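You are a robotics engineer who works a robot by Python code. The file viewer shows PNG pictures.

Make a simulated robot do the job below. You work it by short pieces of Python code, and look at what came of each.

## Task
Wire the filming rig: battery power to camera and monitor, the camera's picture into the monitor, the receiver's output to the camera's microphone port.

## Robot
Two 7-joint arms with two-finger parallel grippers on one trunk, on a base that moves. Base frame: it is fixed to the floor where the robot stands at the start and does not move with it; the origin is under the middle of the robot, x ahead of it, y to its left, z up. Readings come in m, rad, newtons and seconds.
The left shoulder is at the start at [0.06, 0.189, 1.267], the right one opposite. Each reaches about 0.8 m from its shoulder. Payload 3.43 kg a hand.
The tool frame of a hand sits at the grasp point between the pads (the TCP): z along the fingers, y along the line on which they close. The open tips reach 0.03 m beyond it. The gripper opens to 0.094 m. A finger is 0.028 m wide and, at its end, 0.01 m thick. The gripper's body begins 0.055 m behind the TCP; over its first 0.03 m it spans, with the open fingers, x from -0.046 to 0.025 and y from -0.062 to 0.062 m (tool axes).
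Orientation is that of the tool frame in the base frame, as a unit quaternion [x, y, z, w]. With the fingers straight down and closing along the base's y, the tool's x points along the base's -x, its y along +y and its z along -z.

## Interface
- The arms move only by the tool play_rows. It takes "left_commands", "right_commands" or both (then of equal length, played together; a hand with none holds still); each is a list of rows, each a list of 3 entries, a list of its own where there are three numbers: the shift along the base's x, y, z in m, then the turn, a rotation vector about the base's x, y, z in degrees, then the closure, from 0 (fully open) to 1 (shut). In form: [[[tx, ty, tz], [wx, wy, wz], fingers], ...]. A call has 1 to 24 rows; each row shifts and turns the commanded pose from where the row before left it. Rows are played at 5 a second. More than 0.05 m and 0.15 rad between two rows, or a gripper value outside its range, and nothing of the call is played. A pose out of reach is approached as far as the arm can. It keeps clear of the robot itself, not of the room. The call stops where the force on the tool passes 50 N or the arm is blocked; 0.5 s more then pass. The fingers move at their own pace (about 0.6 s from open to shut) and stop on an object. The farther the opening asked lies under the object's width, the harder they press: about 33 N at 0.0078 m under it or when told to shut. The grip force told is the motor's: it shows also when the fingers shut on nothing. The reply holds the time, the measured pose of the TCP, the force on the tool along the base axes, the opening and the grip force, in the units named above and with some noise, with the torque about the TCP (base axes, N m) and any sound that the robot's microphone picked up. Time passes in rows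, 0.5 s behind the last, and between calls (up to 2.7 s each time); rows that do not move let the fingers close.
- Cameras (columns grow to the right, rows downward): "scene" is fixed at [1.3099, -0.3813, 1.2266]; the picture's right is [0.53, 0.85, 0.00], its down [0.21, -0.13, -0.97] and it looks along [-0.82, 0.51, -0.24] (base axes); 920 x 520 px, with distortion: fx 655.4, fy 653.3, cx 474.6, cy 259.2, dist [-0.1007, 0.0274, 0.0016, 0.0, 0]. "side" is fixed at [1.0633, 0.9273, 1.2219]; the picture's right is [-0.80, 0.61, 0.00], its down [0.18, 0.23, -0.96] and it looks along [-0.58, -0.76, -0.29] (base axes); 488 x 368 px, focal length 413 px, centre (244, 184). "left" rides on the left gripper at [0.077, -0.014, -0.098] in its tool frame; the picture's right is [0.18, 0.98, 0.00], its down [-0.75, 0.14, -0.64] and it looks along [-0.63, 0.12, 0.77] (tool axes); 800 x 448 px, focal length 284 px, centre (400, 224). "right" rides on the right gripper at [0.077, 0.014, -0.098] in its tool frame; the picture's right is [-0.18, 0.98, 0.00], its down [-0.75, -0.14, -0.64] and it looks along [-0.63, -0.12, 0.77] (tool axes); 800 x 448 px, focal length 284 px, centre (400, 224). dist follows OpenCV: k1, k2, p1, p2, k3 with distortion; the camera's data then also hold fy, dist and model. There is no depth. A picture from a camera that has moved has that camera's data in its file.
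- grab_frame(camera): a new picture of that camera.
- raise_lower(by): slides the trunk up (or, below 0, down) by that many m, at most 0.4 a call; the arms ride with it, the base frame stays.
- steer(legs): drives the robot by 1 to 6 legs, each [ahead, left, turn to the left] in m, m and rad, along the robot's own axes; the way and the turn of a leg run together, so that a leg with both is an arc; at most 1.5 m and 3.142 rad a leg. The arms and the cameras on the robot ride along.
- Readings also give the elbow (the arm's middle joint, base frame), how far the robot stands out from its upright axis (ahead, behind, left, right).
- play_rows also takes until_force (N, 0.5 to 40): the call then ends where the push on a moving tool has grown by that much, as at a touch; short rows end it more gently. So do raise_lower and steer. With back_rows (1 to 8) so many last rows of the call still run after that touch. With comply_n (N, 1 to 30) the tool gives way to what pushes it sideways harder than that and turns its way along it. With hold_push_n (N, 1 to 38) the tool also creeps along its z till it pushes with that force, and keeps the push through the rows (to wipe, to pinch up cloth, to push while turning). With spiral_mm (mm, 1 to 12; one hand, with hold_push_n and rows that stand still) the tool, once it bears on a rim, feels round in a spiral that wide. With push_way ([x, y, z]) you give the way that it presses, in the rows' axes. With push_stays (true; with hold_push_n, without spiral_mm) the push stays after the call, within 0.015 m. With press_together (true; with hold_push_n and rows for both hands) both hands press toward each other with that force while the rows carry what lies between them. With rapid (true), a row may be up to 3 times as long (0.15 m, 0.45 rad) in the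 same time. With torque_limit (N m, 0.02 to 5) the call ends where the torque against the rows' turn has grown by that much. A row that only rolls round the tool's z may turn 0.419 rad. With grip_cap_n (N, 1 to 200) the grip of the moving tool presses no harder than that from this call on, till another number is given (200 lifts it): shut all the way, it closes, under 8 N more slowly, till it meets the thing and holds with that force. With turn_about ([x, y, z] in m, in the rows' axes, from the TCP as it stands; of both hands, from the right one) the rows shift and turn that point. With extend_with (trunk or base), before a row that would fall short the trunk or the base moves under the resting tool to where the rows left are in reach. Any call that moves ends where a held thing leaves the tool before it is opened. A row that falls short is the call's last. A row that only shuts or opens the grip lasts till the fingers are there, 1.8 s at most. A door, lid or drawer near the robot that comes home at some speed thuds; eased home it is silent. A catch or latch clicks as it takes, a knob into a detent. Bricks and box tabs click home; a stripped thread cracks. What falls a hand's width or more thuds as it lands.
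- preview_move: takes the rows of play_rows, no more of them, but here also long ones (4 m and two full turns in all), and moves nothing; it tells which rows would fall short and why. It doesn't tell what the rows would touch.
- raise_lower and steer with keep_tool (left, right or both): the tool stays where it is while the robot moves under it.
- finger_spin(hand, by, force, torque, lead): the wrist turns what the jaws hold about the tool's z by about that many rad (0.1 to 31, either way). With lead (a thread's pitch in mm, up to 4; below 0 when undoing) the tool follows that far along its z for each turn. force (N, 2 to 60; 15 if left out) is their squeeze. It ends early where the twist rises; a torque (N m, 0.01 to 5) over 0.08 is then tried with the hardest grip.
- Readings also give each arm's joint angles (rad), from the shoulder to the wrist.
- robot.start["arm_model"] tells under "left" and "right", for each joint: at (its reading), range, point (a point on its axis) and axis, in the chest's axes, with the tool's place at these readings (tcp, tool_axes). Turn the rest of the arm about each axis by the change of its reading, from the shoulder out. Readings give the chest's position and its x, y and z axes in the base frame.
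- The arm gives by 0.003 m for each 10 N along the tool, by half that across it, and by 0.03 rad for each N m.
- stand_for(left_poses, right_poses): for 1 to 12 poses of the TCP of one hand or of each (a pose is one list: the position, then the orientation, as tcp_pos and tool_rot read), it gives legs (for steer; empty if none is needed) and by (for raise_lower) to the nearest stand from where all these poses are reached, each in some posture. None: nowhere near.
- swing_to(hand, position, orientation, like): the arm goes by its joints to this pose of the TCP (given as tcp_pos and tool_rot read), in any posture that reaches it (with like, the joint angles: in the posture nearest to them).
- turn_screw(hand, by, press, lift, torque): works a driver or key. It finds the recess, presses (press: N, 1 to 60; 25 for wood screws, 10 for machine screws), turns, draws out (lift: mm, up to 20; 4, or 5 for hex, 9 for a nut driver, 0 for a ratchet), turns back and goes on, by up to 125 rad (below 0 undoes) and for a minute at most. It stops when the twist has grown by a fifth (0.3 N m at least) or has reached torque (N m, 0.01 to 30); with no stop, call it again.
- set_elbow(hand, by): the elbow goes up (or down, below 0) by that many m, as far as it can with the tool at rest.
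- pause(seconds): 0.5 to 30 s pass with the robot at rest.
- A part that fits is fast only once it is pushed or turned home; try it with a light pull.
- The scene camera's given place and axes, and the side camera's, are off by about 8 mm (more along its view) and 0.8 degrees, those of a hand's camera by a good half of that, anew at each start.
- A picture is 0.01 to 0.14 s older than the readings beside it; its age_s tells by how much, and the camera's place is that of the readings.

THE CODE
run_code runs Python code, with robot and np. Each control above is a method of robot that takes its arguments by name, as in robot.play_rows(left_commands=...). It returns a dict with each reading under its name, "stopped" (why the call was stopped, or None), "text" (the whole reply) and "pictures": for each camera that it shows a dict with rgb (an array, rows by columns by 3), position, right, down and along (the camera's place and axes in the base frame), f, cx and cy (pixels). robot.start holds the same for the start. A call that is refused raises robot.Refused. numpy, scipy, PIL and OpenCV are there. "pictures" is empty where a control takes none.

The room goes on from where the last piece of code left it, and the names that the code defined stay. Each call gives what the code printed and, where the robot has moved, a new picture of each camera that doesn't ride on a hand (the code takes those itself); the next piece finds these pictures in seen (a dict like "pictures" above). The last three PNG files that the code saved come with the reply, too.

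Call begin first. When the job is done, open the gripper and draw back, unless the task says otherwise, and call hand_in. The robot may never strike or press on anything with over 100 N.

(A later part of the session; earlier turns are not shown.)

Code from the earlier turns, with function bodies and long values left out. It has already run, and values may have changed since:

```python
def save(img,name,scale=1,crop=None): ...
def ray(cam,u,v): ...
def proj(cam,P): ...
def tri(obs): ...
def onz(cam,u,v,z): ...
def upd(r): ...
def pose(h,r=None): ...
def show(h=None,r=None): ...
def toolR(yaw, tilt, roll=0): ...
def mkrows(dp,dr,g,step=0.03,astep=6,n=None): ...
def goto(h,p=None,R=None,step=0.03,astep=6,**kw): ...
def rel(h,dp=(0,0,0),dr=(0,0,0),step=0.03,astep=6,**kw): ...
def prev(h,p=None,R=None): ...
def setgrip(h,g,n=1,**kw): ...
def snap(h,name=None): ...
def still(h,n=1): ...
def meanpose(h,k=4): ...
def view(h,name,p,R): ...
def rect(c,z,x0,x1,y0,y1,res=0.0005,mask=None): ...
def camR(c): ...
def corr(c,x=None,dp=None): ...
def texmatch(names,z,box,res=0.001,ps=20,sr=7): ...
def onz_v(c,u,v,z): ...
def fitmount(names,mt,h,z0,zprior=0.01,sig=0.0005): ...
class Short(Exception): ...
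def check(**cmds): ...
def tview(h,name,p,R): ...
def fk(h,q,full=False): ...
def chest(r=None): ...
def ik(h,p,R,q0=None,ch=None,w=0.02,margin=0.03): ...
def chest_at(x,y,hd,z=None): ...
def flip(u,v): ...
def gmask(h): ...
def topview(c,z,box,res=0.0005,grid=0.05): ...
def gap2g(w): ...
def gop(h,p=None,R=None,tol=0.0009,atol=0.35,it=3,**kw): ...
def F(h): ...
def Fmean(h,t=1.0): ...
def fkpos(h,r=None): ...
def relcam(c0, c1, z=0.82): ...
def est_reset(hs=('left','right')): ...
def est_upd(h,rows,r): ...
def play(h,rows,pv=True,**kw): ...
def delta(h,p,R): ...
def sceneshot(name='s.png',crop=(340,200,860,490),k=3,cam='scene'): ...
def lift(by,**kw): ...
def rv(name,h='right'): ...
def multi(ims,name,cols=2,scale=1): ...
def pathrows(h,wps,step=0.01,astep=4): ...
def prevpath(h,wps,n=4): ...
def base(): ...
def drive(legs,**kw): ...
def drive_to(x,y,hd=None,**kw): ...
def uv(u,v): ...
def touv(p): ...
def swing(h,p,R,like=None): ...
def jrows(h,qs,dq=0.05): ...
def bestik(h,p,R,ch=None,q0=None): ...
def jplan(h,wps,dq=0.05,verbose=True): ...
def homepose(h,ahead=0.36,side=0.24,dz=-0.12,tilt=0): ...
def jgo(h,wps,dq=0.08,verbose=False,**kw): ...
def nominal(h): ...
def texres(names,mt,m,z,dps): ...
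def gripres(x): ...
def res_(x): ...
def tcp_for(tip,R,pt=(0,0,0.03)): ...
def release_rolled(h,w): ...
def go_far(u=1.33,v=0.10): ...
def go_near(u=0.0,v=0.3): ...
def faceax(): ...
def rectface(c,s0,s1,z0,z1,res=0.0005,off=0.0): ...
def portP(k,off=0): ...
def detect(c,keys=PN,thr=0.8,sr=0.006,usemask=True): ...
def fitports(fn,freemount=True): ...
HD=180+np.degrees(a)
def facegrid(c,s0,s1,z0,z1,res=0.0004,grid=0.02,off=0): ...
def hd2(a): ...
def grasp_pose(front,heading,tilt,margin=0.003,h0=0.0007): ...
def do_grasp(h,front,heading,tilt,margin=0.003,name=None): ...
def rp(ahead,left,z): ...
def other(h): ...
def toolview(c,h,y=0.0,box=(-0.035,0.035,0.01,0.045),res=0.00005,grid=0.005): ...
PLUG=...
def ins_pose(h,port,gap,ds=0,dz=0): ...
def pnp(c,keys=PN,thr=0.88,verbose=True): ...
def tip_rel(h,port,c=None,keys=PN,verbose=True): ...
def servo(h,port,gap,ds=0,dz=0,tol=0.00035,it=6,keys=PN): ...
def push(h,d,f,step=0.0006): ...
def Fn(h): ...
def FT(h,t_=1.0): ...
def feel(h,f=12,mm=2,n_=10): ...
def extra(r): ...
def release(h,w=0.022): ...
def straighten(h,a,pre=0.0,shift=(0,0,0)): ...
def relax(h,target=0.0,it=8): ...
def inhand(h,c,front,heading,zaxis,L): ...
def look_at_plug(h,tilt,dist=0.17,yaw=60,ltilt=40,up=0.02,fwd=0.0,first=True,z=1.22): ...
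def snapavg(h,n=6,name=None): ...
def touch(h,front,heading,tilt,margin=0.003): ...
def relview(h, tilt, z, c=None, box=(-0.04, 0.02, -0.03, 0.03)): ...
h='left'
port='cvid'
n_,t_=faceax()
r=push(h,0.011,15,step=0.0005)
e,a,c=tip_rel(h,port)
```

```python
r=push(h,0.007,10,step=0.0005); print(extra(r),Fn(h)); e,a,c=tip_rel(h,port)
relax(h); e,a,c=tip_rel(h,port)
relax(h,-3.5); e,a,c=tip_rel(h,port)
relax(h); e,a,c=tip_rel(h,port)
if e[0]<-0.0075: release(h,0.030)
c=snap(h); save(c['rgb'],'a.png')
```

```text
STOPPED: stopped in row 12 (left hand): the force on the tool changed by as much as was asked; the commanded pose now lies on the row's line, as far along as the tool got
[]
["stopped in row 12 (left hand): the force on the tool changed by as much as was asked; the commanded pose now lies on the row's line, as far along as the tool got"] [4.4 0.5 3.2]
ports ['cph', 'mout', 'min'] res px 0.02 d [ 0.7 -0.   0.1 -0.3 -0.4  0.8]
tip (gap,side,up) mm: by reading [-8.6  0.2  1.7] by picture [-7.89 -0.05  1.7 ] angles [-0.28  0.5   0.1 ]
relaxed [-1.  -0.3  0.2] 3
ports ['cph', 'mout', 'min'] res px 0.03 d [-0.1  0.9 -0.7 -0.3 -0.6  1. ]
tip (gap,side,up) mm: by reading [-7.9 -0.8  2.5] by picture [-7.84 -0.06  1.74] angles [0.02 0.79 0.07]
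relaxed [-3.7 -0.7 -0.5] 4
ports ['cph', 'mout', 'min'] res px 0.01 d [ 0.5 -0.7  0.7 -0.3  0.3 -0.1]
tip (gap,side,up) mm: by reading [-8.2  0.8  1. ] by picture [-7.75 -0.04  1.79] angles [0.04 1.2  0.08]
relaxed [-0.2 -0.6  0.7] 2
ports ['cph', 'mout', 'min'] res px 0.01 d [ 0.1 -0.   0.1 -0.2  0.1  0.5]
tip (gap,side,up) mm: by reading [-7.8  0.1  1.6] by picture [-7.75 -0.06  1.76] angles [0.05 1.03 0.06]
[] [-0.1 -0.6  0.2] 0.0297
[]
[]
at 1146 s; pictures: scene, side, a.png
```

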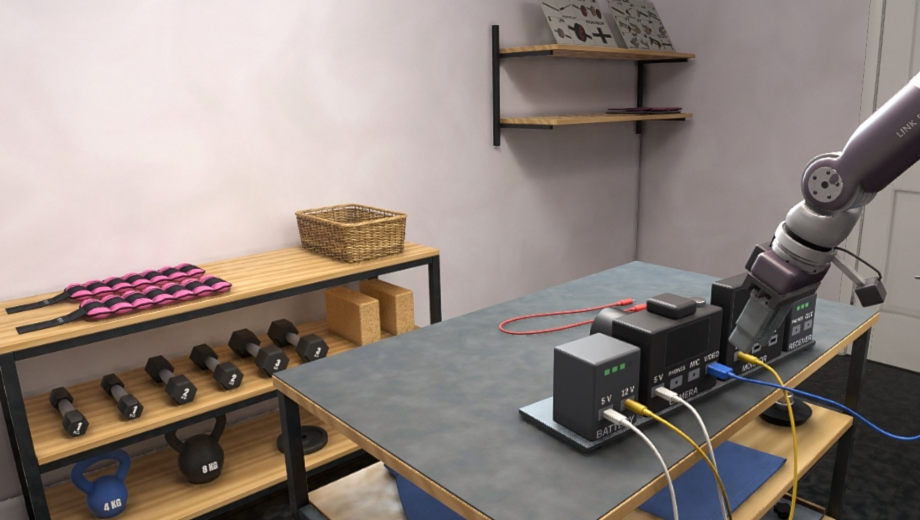

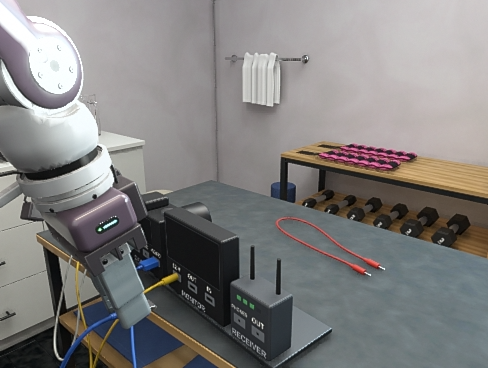

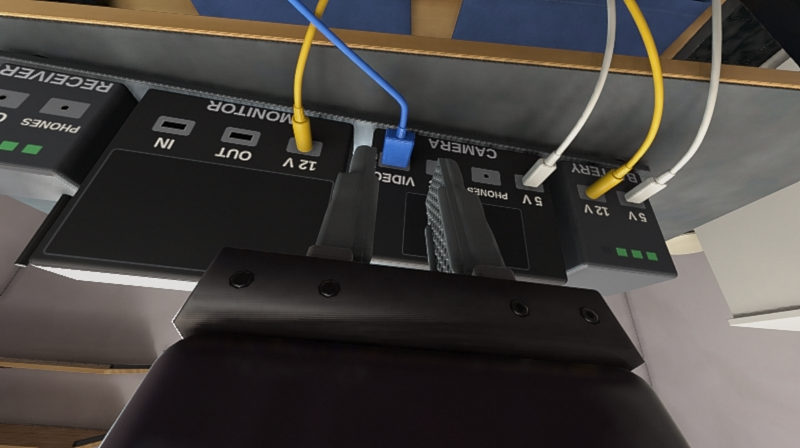

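```python
jgo('left',[(np.array([1.02,0.28,1.05]),toolR(HD,10))],dq=0.05)
r=drive_to(1.46,0.322,HD-360,keep_tool='right'); print(r['stopped'])
h='right'; port='min'; R=ins_pose(h,port,0.04)[1]
jgo(h,[(ins_pose(h,port,0.08,dz=0.06)[0],R),(ins_pose(h,port,0.04,dz=0.01)[0],R)],dq=0.04,verbose=True)
upd(robot.pause(seconds=0.6)); show(h)
e,a,c=tip_rel(h,port); save(c['rgb'],'a.png')
```

```text
base [ 1.4634  0.3278 -3.068 ] stands [0.521, 0.265, 0.275, 0.341]
None
q [-0.01  0.67  0.14  1.75 -0.03  0.18  0.04] 0.0 0.0
q [-0.01  0.88  0.14  1.54 -0.03  0.19  0.03] 0.0 0.0
18 rows; min [0.8572 0.4653 0.901 ] max [0.9468 0.5738 1.0032]
right p [0.8535 0.467  0.9031] q [ 0.98   0.037 -0.197  0.007] F [0.6, 0.3, -0.8] T [0.01, 0.0, 0.02] gap 0.0189 gf 33.3 j [-0.005, 0.857, 0.18, 1.503, -0.002, 0.204, 0.007]
ports ['mout', 'rout'] res px 0.01 d [ 0.4  0.5 -0.  -0.3 -0.3 -1.1]
tip (gap,side,up) mm: by reading [37.4  0.6 10.6] by picture [37.81  1.16 10.49] angles [-0.04 -0.19  0.02]
at 1160 s; pictures: scene, side, a.png
```

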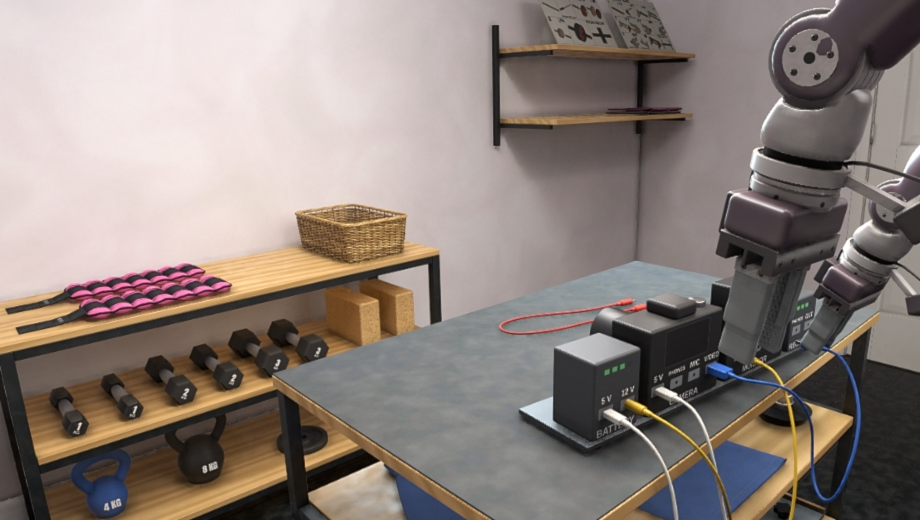

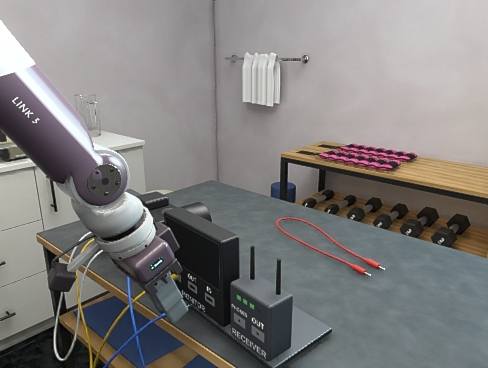

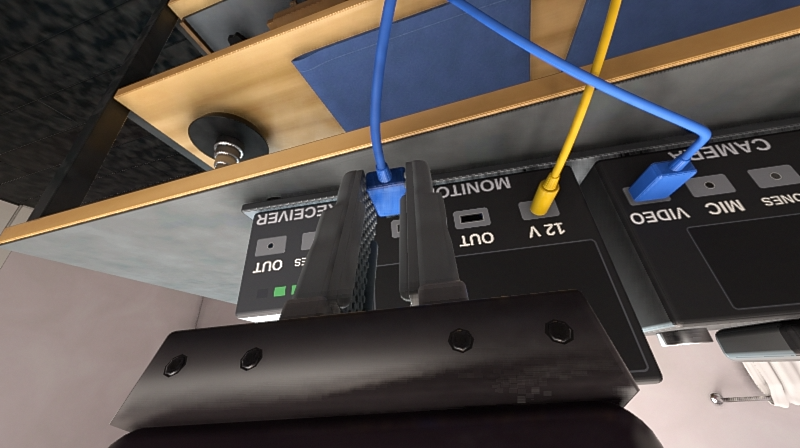

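```python
r=goto(h,*ins_pose(h,port,0.03),step=0.005,until_force=4); print(r['stopped'])
r=goto(h,*ins_pose(h,port,0.012),step=0.003,until_force=4); print(r['stopped'])
e,a,c=tip_rel(h,port)
e=servo(h,port,0.003,dz=0.0006,tol=0.0004)
e,a,c=tip_rel(h,port); save(c['rgb'],'a.png'); print(Fn(h))
r=push(h,0.008,4); print(Fn(h)); e,a,c=tip_rel(h,port); save(c['rgb'],'b.png',8,(340,160,440,250))
```

```text
None
None
ports ['mout', 'rph', 'rout'] res px 0.08 d [ 0.5 -0.6  0.4  0.5  0.2 -1.3]
tip (gap,side,up) mm: by reading [10.7  1.6 -0. ] by picture [11.12  1.23  0.43] angles [-0.11  0.36 -0.02]
  tip [11.12  1.23  0.43] [-0.11  0.36 -0.03]
  tip [ 3.57 -0.33  0.97] [-0.13  0.34  0.03]
ports ['mout', 'rph', 'rout'] res px 0.01 d [ 0.1  0.4 -0.2 -0.5 -0.3 -0.4]
tip (gap,side,up) mm: by reading [ 3.4 -0.7  1.2] by picture [ 3.57 -0.34  0.97] angles [-0.13  0.34  0.03]
[ 0.3 -0.   0.1]
STOPPED: stopped in row 13 (right hand): the force on the tool changed by as much as was asked; the commanded pose now lies on the row's line, as far along as the tool got
[]
[-0.7 -0.2 -0.2]
ports ['mout', 'rph', 'rout'] res px 0.02 d [ 0.3  0.3 -0.5  0.1 -0.6  0.4]
tip (gap,side,up) mm: by reading [-1.9 -0.3  1. ] by picture [-1.59 -0.13  0.39] angles [-0.15  0.01  0.05]
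at 1166 s; pictures: scene, side, a.png, b.png
```

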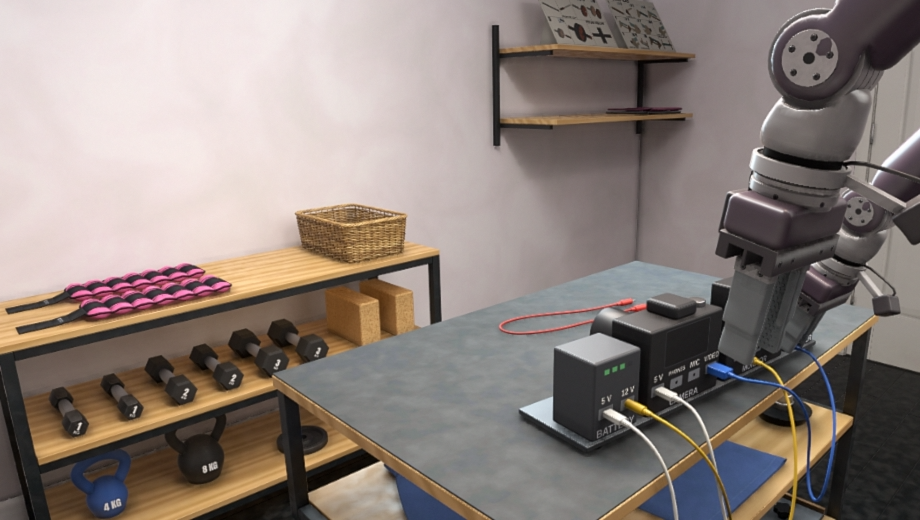

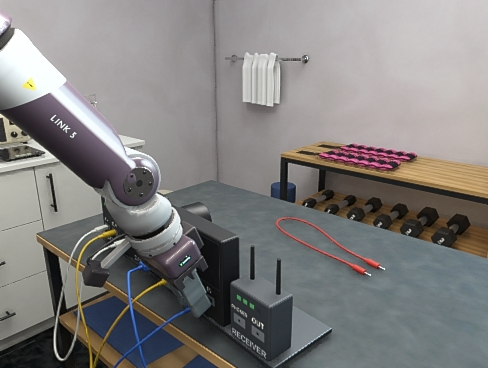

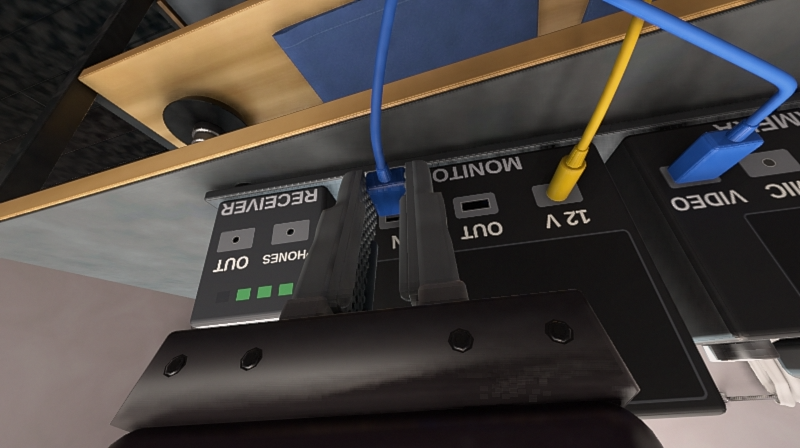

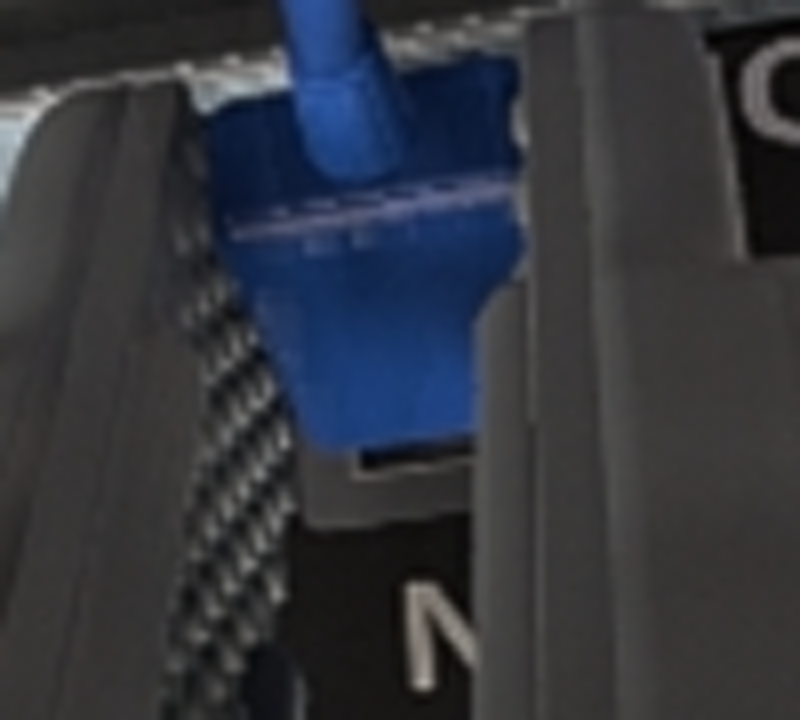

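```python
r=push(h,0.012,12,step=0.0005); print(extra(r),Fn(h)); e,a,c=tip_rel(h,port); save(c['rgb'],'b.png',8,(340,160,440,250))
```

```text
STOPPED: stopped in row 16 (right hand): the force on the tool changed by as much as was asked; the commanded pose now lies on the row's line, as far along as the tool got
[]
["stopped in row 16 (right hand): the force on the tool changed by as much as was asked; the commanded pose now lies on the row's line, as far along as the tool got"] [ 2.9  0.1 -1.3]
ports ['mout', 'rph', 'rout'] res px 0.01 d [ 0.9  1.2  0.5  1.3  0.  -1.5]
tip (gap,side,up) mm: by reading [-5.4 -1.4 -0.1] by picture [-4.42  0.06  0.4 ] angles [-0.07 -0.5   0.1 ]
at 1170 s; pictures: scene, side, b.png
```

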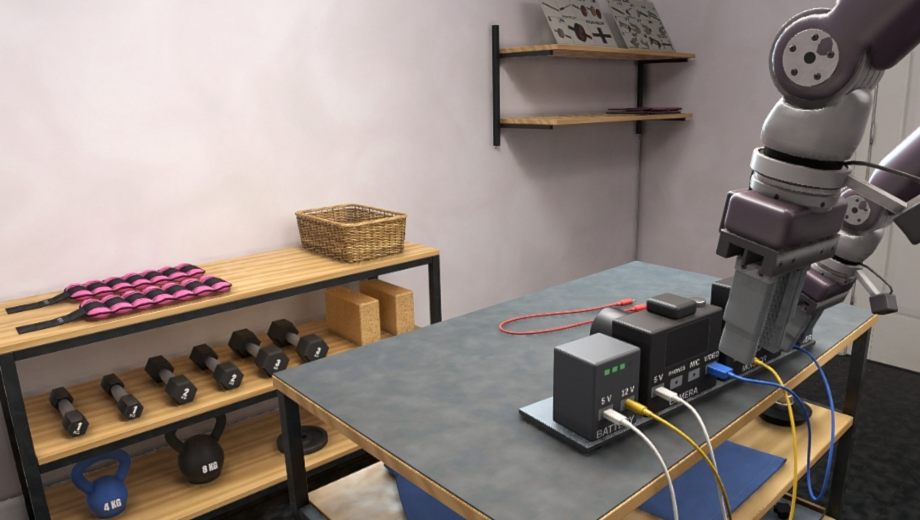

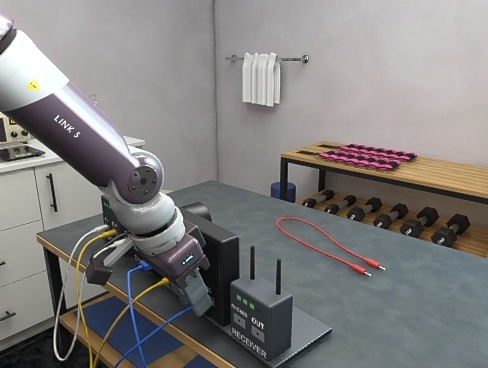

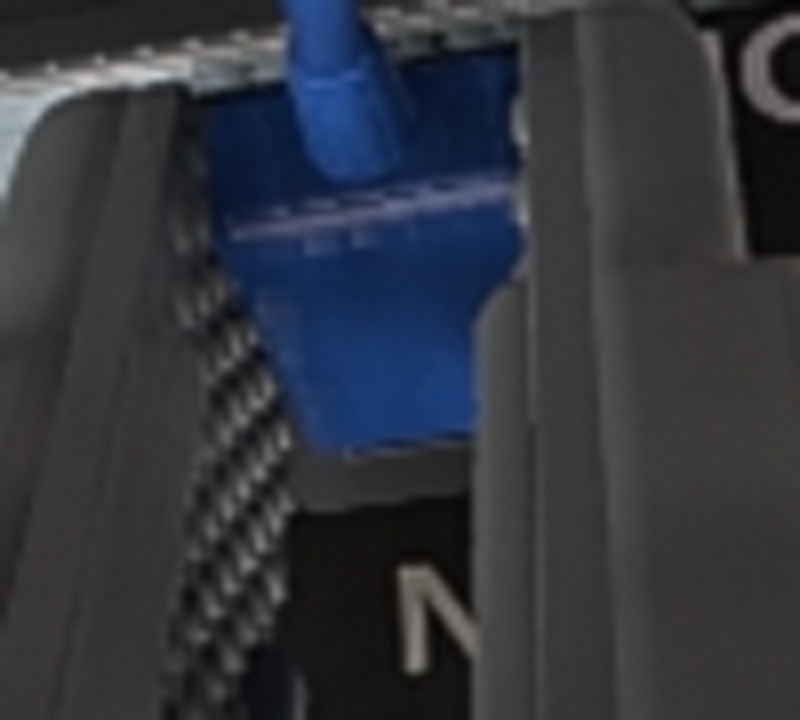

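```python
r=straighten(h,a,pre=0.7); print(extra(r),Fn(h)); relax(h,2); e,a,c=tip_rel(h,port)
r=push(h,0.012,15,step=0.0005); print(extra(r),Fn(h)); e,a,c=tip_rel(h,port); save(c['rgb'],'b.png',8,(340,160,440,250))
```

```text
[] [ 2.9 -1.8 -1.9]
relaxed [ 1.9 -0.9 -1.5] 0
ports ['mout', 'rph', 'rout'] res px 0.01 d [ 0.5 -0.5 -0.2 -1.4 -0.5 -0.4]
tip (gap,side,up) mm: by reading [-4.8  0.7  0.7] by picture [-4.35  0.09  0.44] angles [ 0.04  1.2  -0.02]
STOPPED: stopped in row 22 (right hand): the force on the tool changed by as much as was asked; the commanded pose now lies on the row's line, as far along as the tool got
[]
['heard: snap', "stopped in row 22 (right hand): the force on the tool changed by as much as was asked; the commanded pose now lies on the row's line, as far along as the tool got"] [ 5.4 -1.3 -0.2]
ports ['mout', 'rph', 'rout'] res px 0.03 d [ 1.3  1.   0.9 -0.1  0.1 -1.2]
tip (gap,side,up) mm: by reading [-9.7 -0.7 -0.4] by picture [-8.3   0.33  0.5 ] angles [-0.07  0.51 -0.09]
at 1176 s; pictures: scene, side, b.png
```

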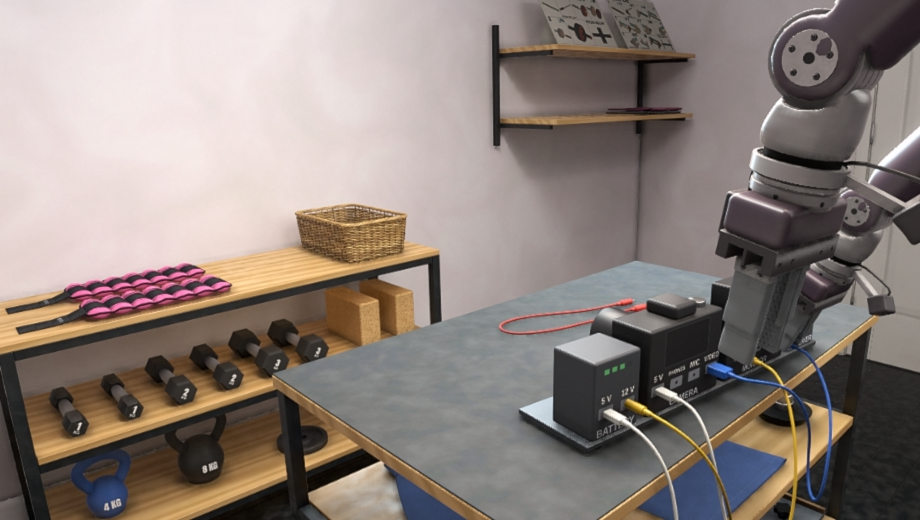

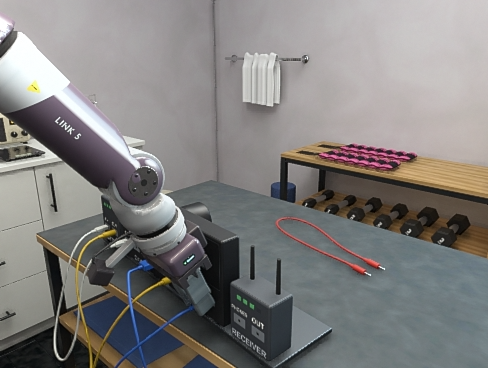

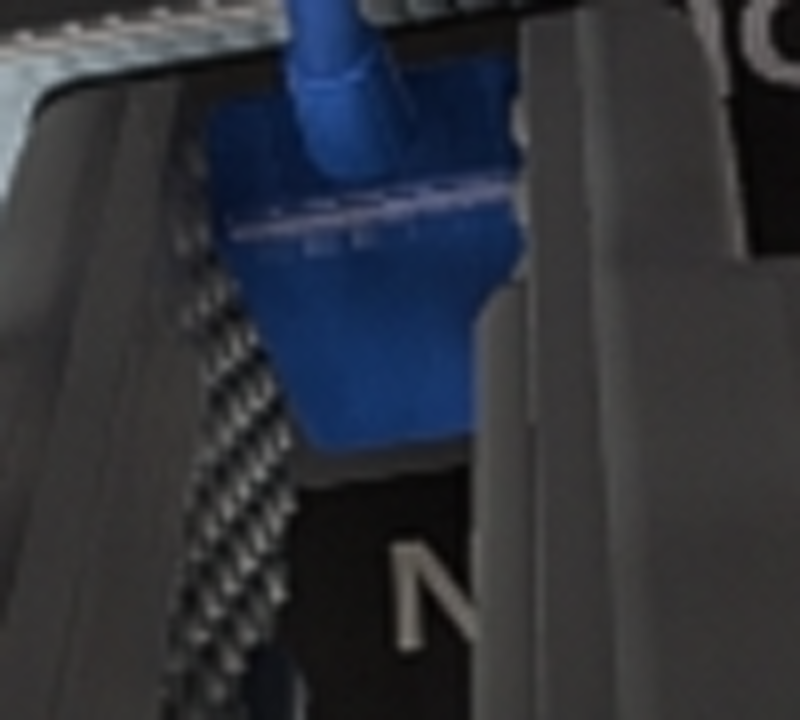

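```python
r=push(h,0.007,10,step=0.0005); print(extra(r),Fn(h)); e,a,c=tip_rel(h,port)
relax(h); e,a,c=tip_rel(h,port)
relax(h,-3.5); e,a,c=tip_rel(h,port)
relax(h); e,a,c=tip_rel(h,port)
if e[0]<-0.0078: release(h,0.030); rel(h,[0.02,0,0.04],step=0.02)
c=snap(h); save(c['rgb'],'a.png')
```

```text
STOPPED: stopped in row 9 (right hand): the force on the tool changed by as much as was asked; the commanded pose now lies on the row's line, as far along as the tool got
[]
["stopped in row 9 (right hand): the force on the tool changed by as much as was asked; the commanded pose now lies on the row's line, as far along as the tool got"] [4.4 0.6 0. ]
ports ['mout', 'rph', 'rout'] res px 0.02 d [ 0.   0.8  0.4  0.6  0.3 -0.3]
tip (gap,side,up) mm: by reading [-8.3 -0.6  0.1] by picture [-8.27  0.33  0.51] angles [ 0.05  0.78 -0.17]
relaxed [-0.1 -0.7 -1.4] 2
ports ['mout', 'rph', 'rout'] res px 0.02 d [ 1.2  0.9  0.4 -0.2 -0.2 -1.3]
tip (gap,side,up) mm: by reading [-9.5 -0.7  0.2] by picture [-8.23  0.33  0.54] angles [ 0.02  1.13 -0.14]
relaxed [-4.7 -0.7 -1.2] 1
ports ['mout', 'rph', 'rout'] res px 0.01 d [ 0.2 -0.6  0.1 -0.8  0.  -0. ]
tip (gap,side,up) mm: by reading [-8.2  1.   0.5] by picture [-8.12  0.34  0.59] angles [-0.02  1.38 -0.07]
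relaxed [-0.6 -0.5  0.4] 4
ports ['mout', 'rph', 'rout'] res px 0.01 d [ 0.2  0.7 -0.4 -0.4 -0.5 -1.2]
tip (gap,side,up) mm: by reading [-8.4 -0.4  1. ] by picture [-8.12  0.34  0.56] angles [-0.    1.14 -0.1 ]
[] [ 0.1 -0.5 -0.2] 0.0297
[]
[]
at 1193 s; pictures: scene, side, a.png
```

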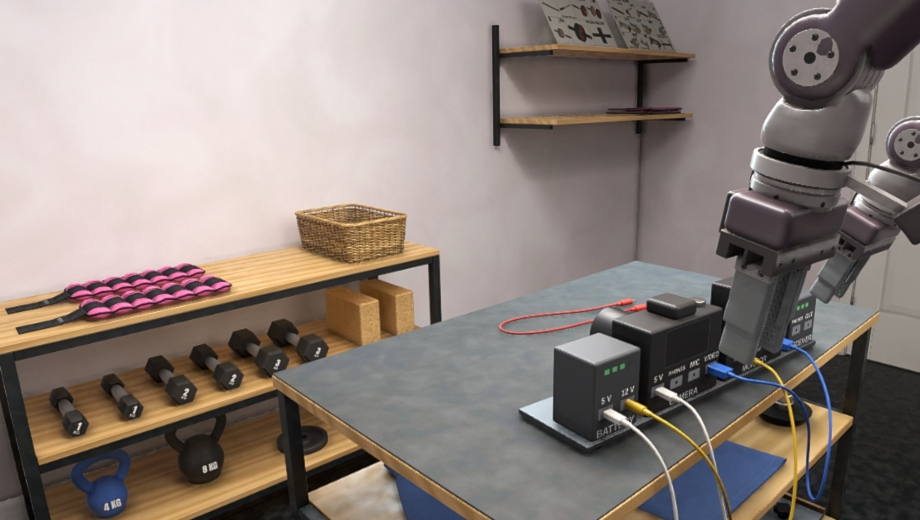

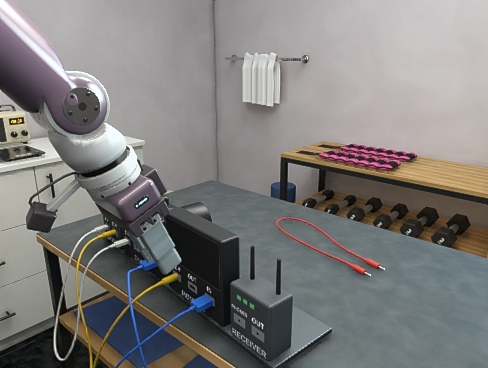

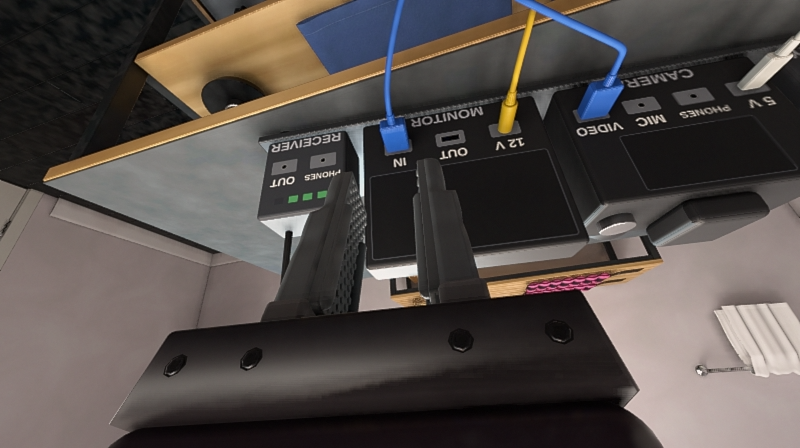

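```python
lift(0.10)
for h_ in ('left','right'):
    jgo(h_,[homepose(h_)],dq=0.06); setgrip(h_,gap2g(0.026))
print(touv((0.45,0.50)))
go_near(0.02,0.42); show('left'); show('right'); print(chest()[0])
r=jgo('right',[(np.array([0.44,0.42,1.0]),toolR(50,0)),(np.array([0.465,0.53,0.90]),toolR(88,0))],dq=0.07,verbose=True)
upd(robot.pause(seconds=0.6))
c2=snap('right','r2a'); save(c2['rgb'],'a.png')
save(topview(c2,0.8258,(0.40,0.50,0.44,0.56),res=0.00015,grid=0.01),'b.png')
```

```text
(np.float64(0.5371367302397212), np.float64(0.40494954380438686))
base [ 1.2992  0.2967 -2.945 ] stands [0.411, 0.263, 0.287, 0.289]
base [ 1.0614  1.4992 -1.373 ] stands [0.41, 0.257, 0.286, 0.29]
base [-0.1089  1.2769  0.201 ] stands [0.41, 0.249, 0.286, 0.29]
base [-0.2767  1.2193  0.196 ] stands [0.408, 0.263, 0.286, 0.29]
base [-0.1227  0.4158  0.186 ] stands [0.41, 0.263, 0.287, 0.289]
base [-0.0602  0.4136  0.195 ] stands [0.409, 0.249, 0.286, 0.29]
left p [0.2475 0.7178 1.1202] q [-0.095  0.995 -0.001 -0.001] F [0.3, 0.6, 0.0] T [-0.01, -0.01, 0.01] gap 0.0258 gf 0.0 j [0.162, 0.108, 0.337, 2.072, 0.002, 0.623, -0.166]
right p [0.3414 0.2473 1.118 ] q [-0.095  0.996  0.    -0.001] F [-0.5, -0.5, -0.6] T [0.01, 0.03, -0.03] gap 0.0256 gf 0.0 j [0.176, 0.185, 0.218, 2.138, 0.003, 0.6, -0.175]
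[-0.0586  0.4159  1.2385]
q [-0.22  0.79  0.18  1.59  0.    0.58 -0.46] 0.0 0.0
q [-0.4   1.28  0.06  1.09  0.    0.71 -0.95] 0.0 0.0
17 rows; min [0.3591 0.2618 0.8991] max [0.4668 0.5298 1.1092]
at 1237 s; pictures: scene, side, a.png, b.png
```

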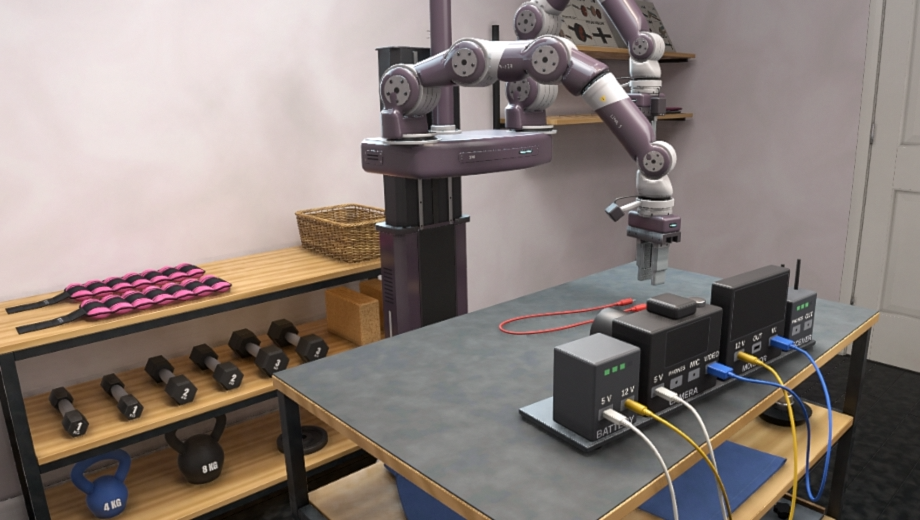

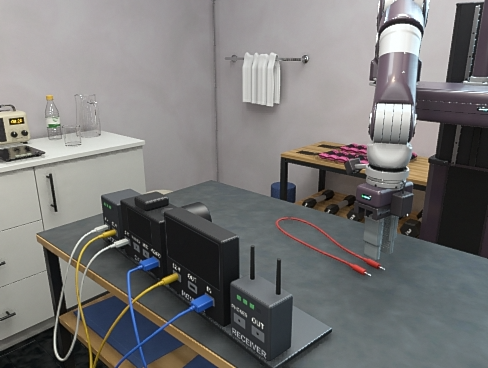

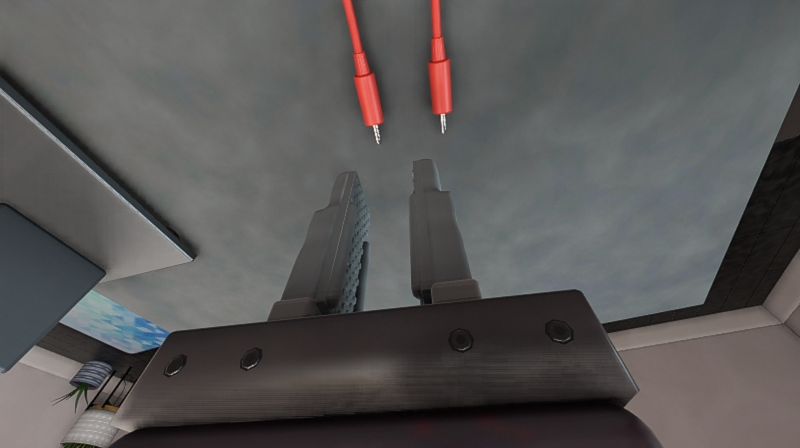

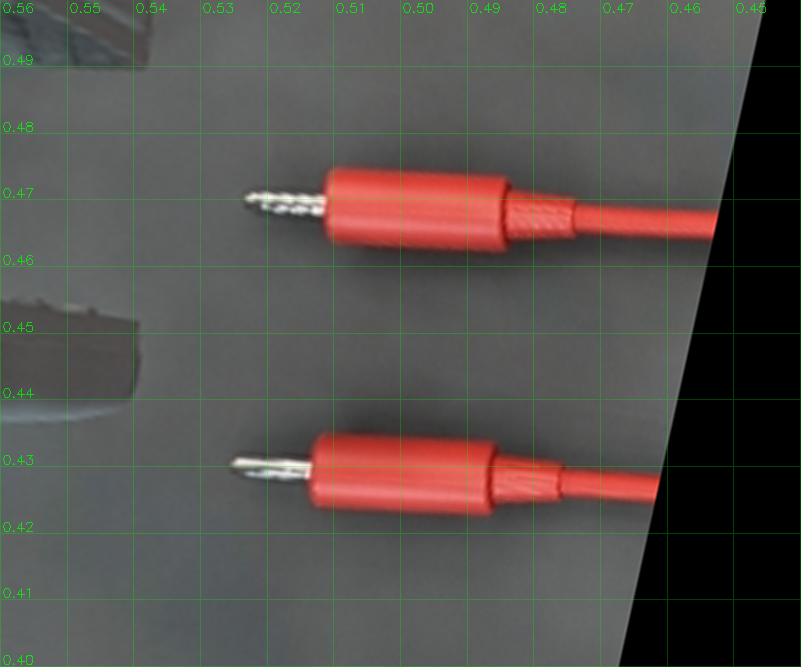

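```python
h='right'
p,R=grasp_pose((0.4691,0.5102),87.7,10)
jgo(h,[(p+[0,0,0.03],R)],dq=0.05,verbose=True)
print(touch(h,(0.4691,0.5102),87.7,10)); save(relview(h,10,0.0055),'a.png')
```

```text
q [-0.26  1.22  0.11  1.28  0.34  0.48 -1.37] 0.0 0.0
9 rows; min [0.4645 0.4895 0.8822] max [0.4692 0.526  0.8975]
STOPPED: stopped in row 12 (right hand): the force on the tool changed by as much as was asked; the commanded pose now lies on the row's line, as far along as the tool got
right p [0.4669 0.4887 0.8533] q [-0.689  0.719  0.06   0.062] F [-0.2, 0.5, -0.1] T [-0.03, -0.02, 0.02] gap 0.0256 gf 0.1 j [-0.262, 1.243, 0.229, 1.141, 0.342, 0.468, -1.375]
planned [0.4682 0.4882 0.853 ]
F [-0.8 -0.2  1.2]
stopped in row 12 (right hand): the force on the tool changed by as much as was asked; the commanded pose now lies on the row's line, as far along as the tool got
at 1245 s; pictures: scene, side, a.png
```

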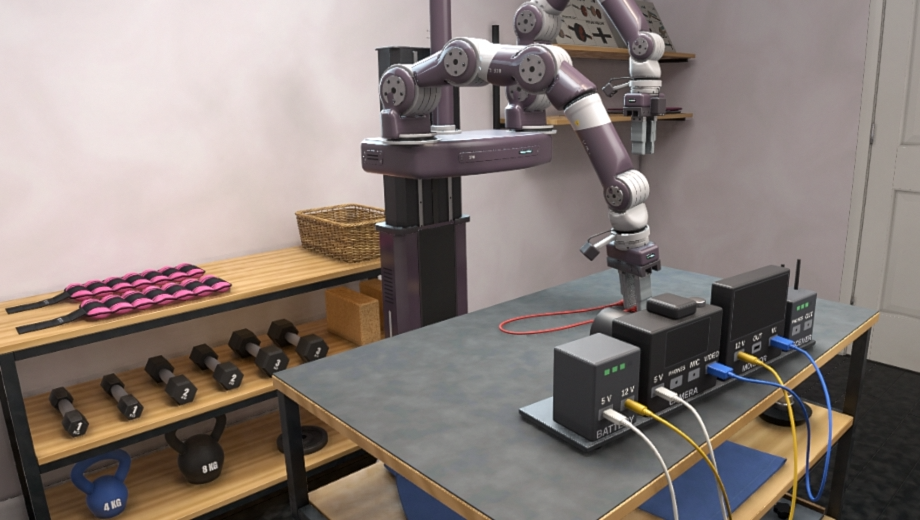

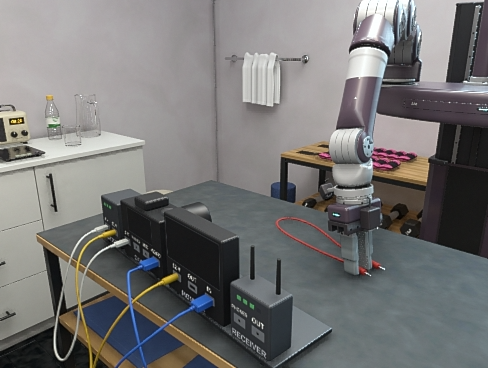

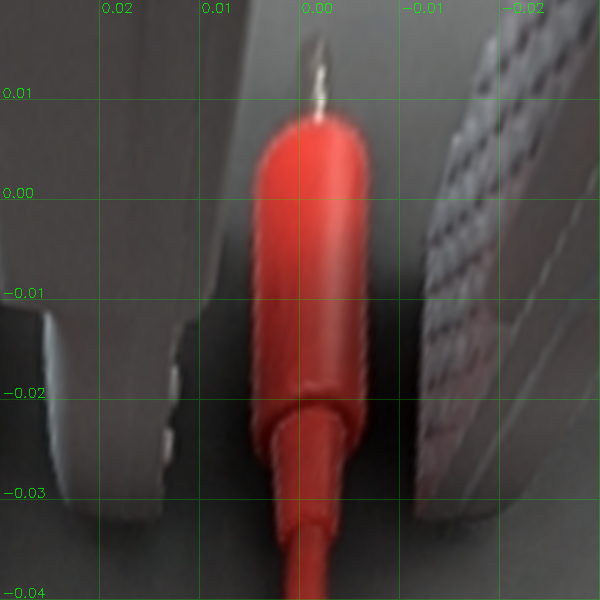

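```python
setgrip(h,1.0); print('F',Fmean(h,0.6)); show(h); a_=relview(h,10,0.0055)
rel(h,[0,0,0.02],step=0.004); b_=relview(h,10,0.0055); multi([a_,b_],'a.png',2,1)
jgo(h,[(np.array([0.49,0.43,0.95]),toolR(80,10)),(np.array([0.50,0.28,1.0]),toolR(40,10))],dq=0.05); show(h)
r=jgo('left',[(np.array([0.40,0.60,1.0]),toolR(50,0)),(np.array([0.43,0.53,0.90]),toolR(88,0))],dq=0.07,verbose=True)
upd(robot.pause(seconds=1))
c1=snap('left','r1a'); save(c1['rgb'],'b.png')
save(topview(c1,0.8258,(0.38,0.48,0.44,0.56),res=0.00015,grid=0.01),'c.png')
```

```text
F [-0.8  0.1 -0.8]
right p [0.4669 0.4888 0.8533] q [-0.689  0.719  0.06   0.062] F [-0.8, 0.1, -0.8] T [0.02, 0.02, -0.01] gap 0.0095 gf 32.4 j [-0.264, 1.244, 0.227, 1.14, 0.342, 0.469, -1.374]
right p [0.4996 0.28   1.0001] q [-0.343  0.935  0.033  0.083] F [0.4, 0.2, 0.3] T [-0.01, -0.04, -0.03] gap 0.0095 gf 32.4 j [0.161, 0.737, 0.276, 1.553, 0.265, 0.45, -0.904]
q [-0.22  0.72  0.29  1.54 -0.    0.58  0.9 ] 0.0 0.0
q [-0.37  1.07  0.26  1.26 -0.    0.55  1.71] 0.0 0.0
28 rows; min [0.2595 0.5307 0.9005] max [0.4302 0.7143 1.1154]
at 1261 s; pictures: scene, side, a.png, b.png, c.png
```

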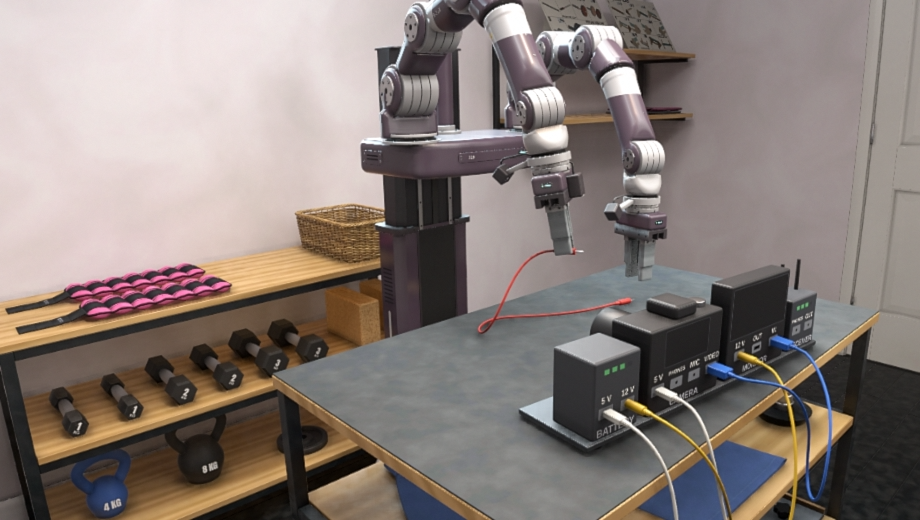

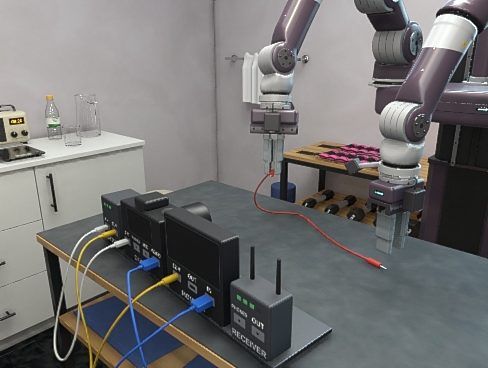

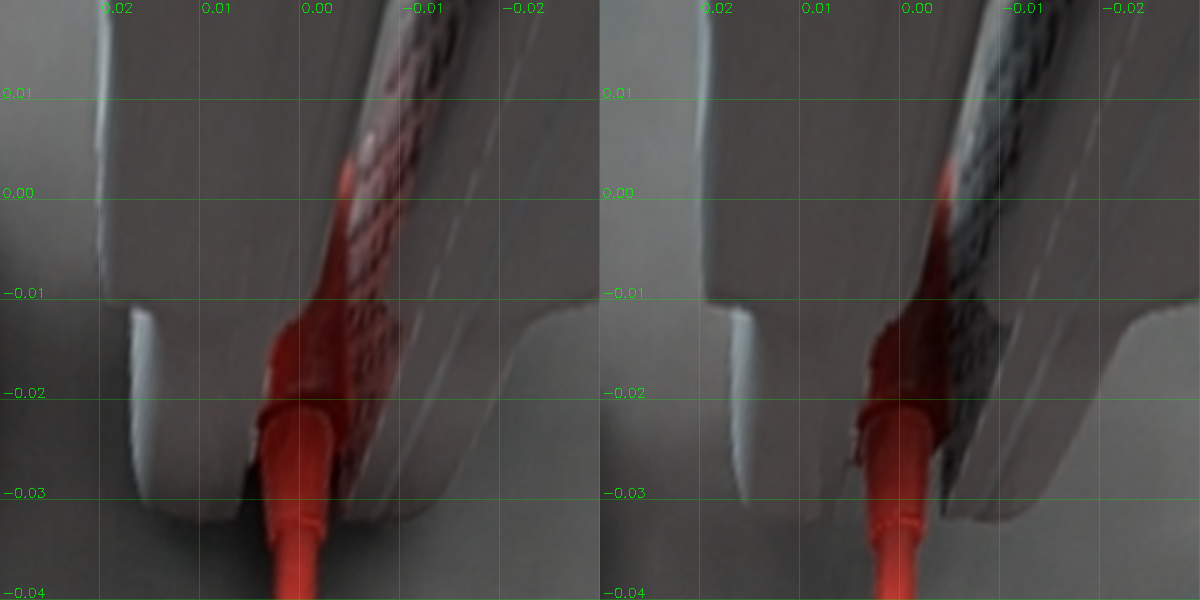

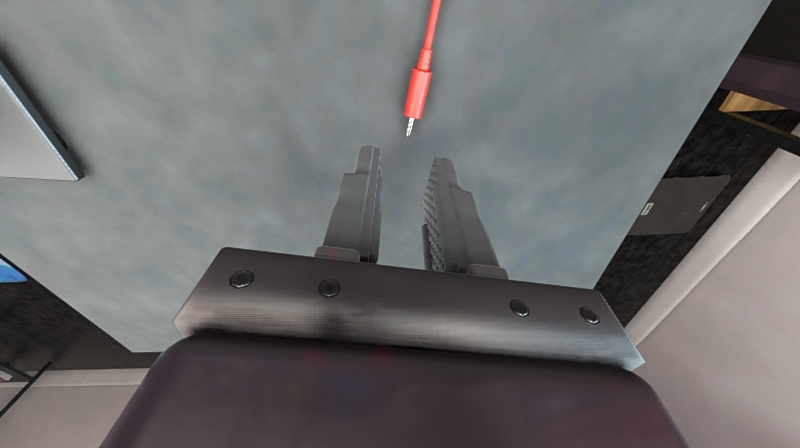

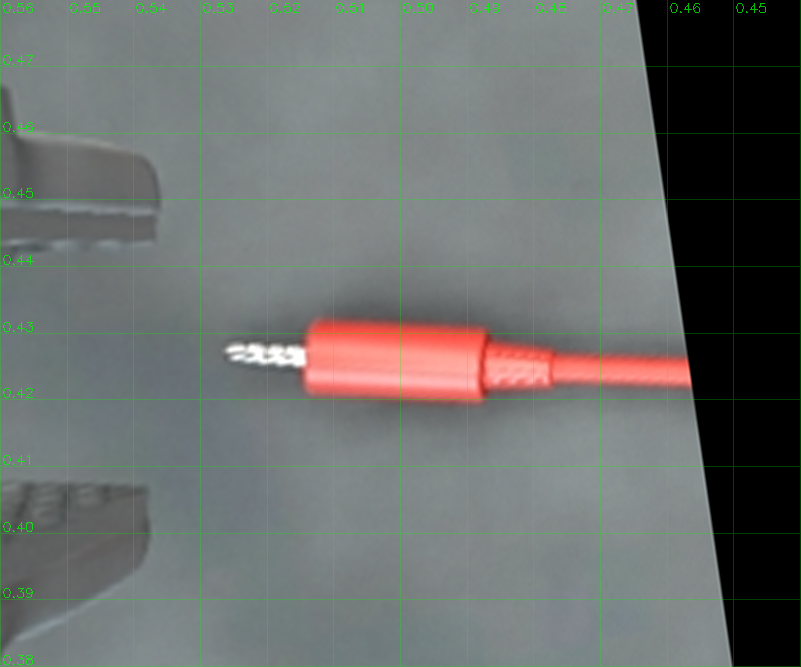

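```python
PLUG['right']=dict(tip=np.array([-0.0303,0,0.0323]),tilt=10,L=0.014)
goto('right',np.array([0.50,0.24,1.0]),toolR(40,10),step=0.01)
h='left'
p,R=grasp_pose((0.4266,0.5132),87,20)
jgo(h,[(p+[0,0,0.03],R)],dq=0.05,verbose=True); upd(robot.pause(seconds=0.6))
c1=snap('left','r1b'); save(topview(c1,0.8258,(0.39,0.46,0.46,0.54),res=0.0001,grid=0.01),'c.png')
```

```text
q [-0.6   1.2   0.28  1.04 -0.46  0.8   2.28] 0.0 0.0
12 rows; min [0.4221 0.4866 0.8838] max [0.4283 0.5253 0.8975]
at 1266 s; pictures: scene, side, c.png
```

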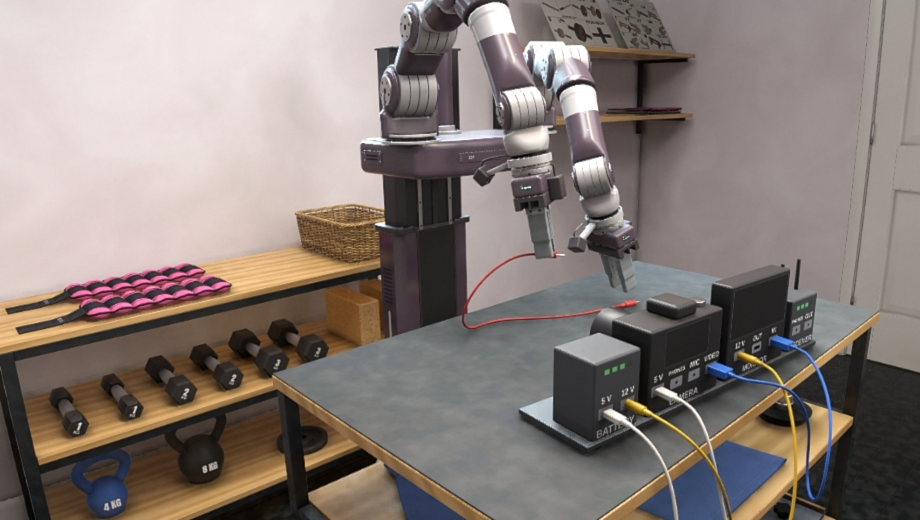

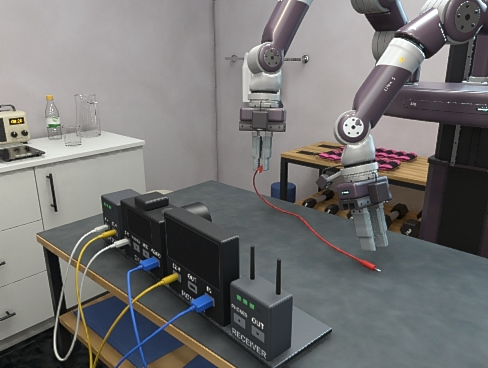

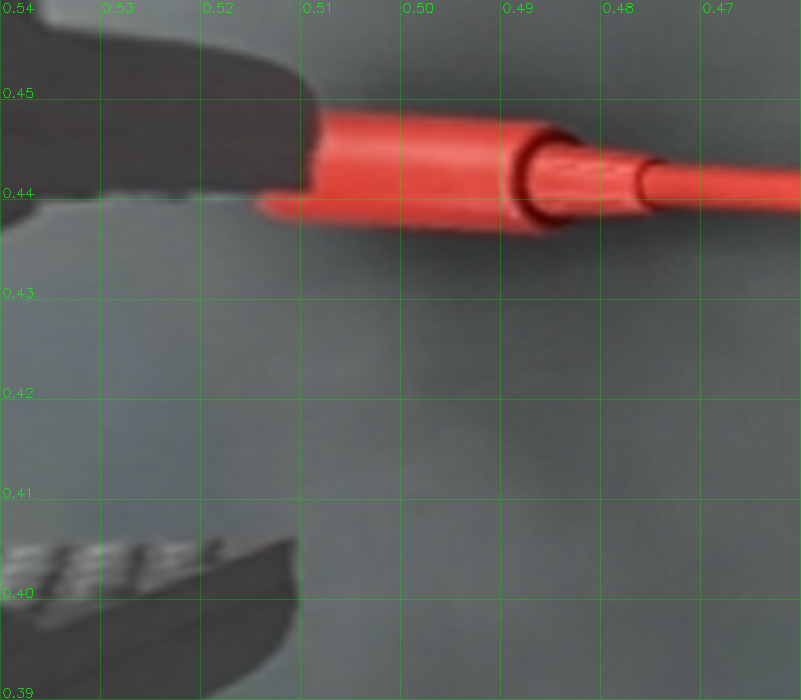

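```python
p,R=grasp_pose((0.4436,0.5115),87,20)
goto(h,p+[0,0,0.025],R,step=0.01); upd(robot.pause(seconds=0.8))
c1=snap('left','r1c'); save(topview(c1,0.8258,(0.41,0.48,0.46,0.54),res=0.0001,grid=0.01),'c.png')
```

```text
at 1268 s; pictures: scene, side, c.png
```

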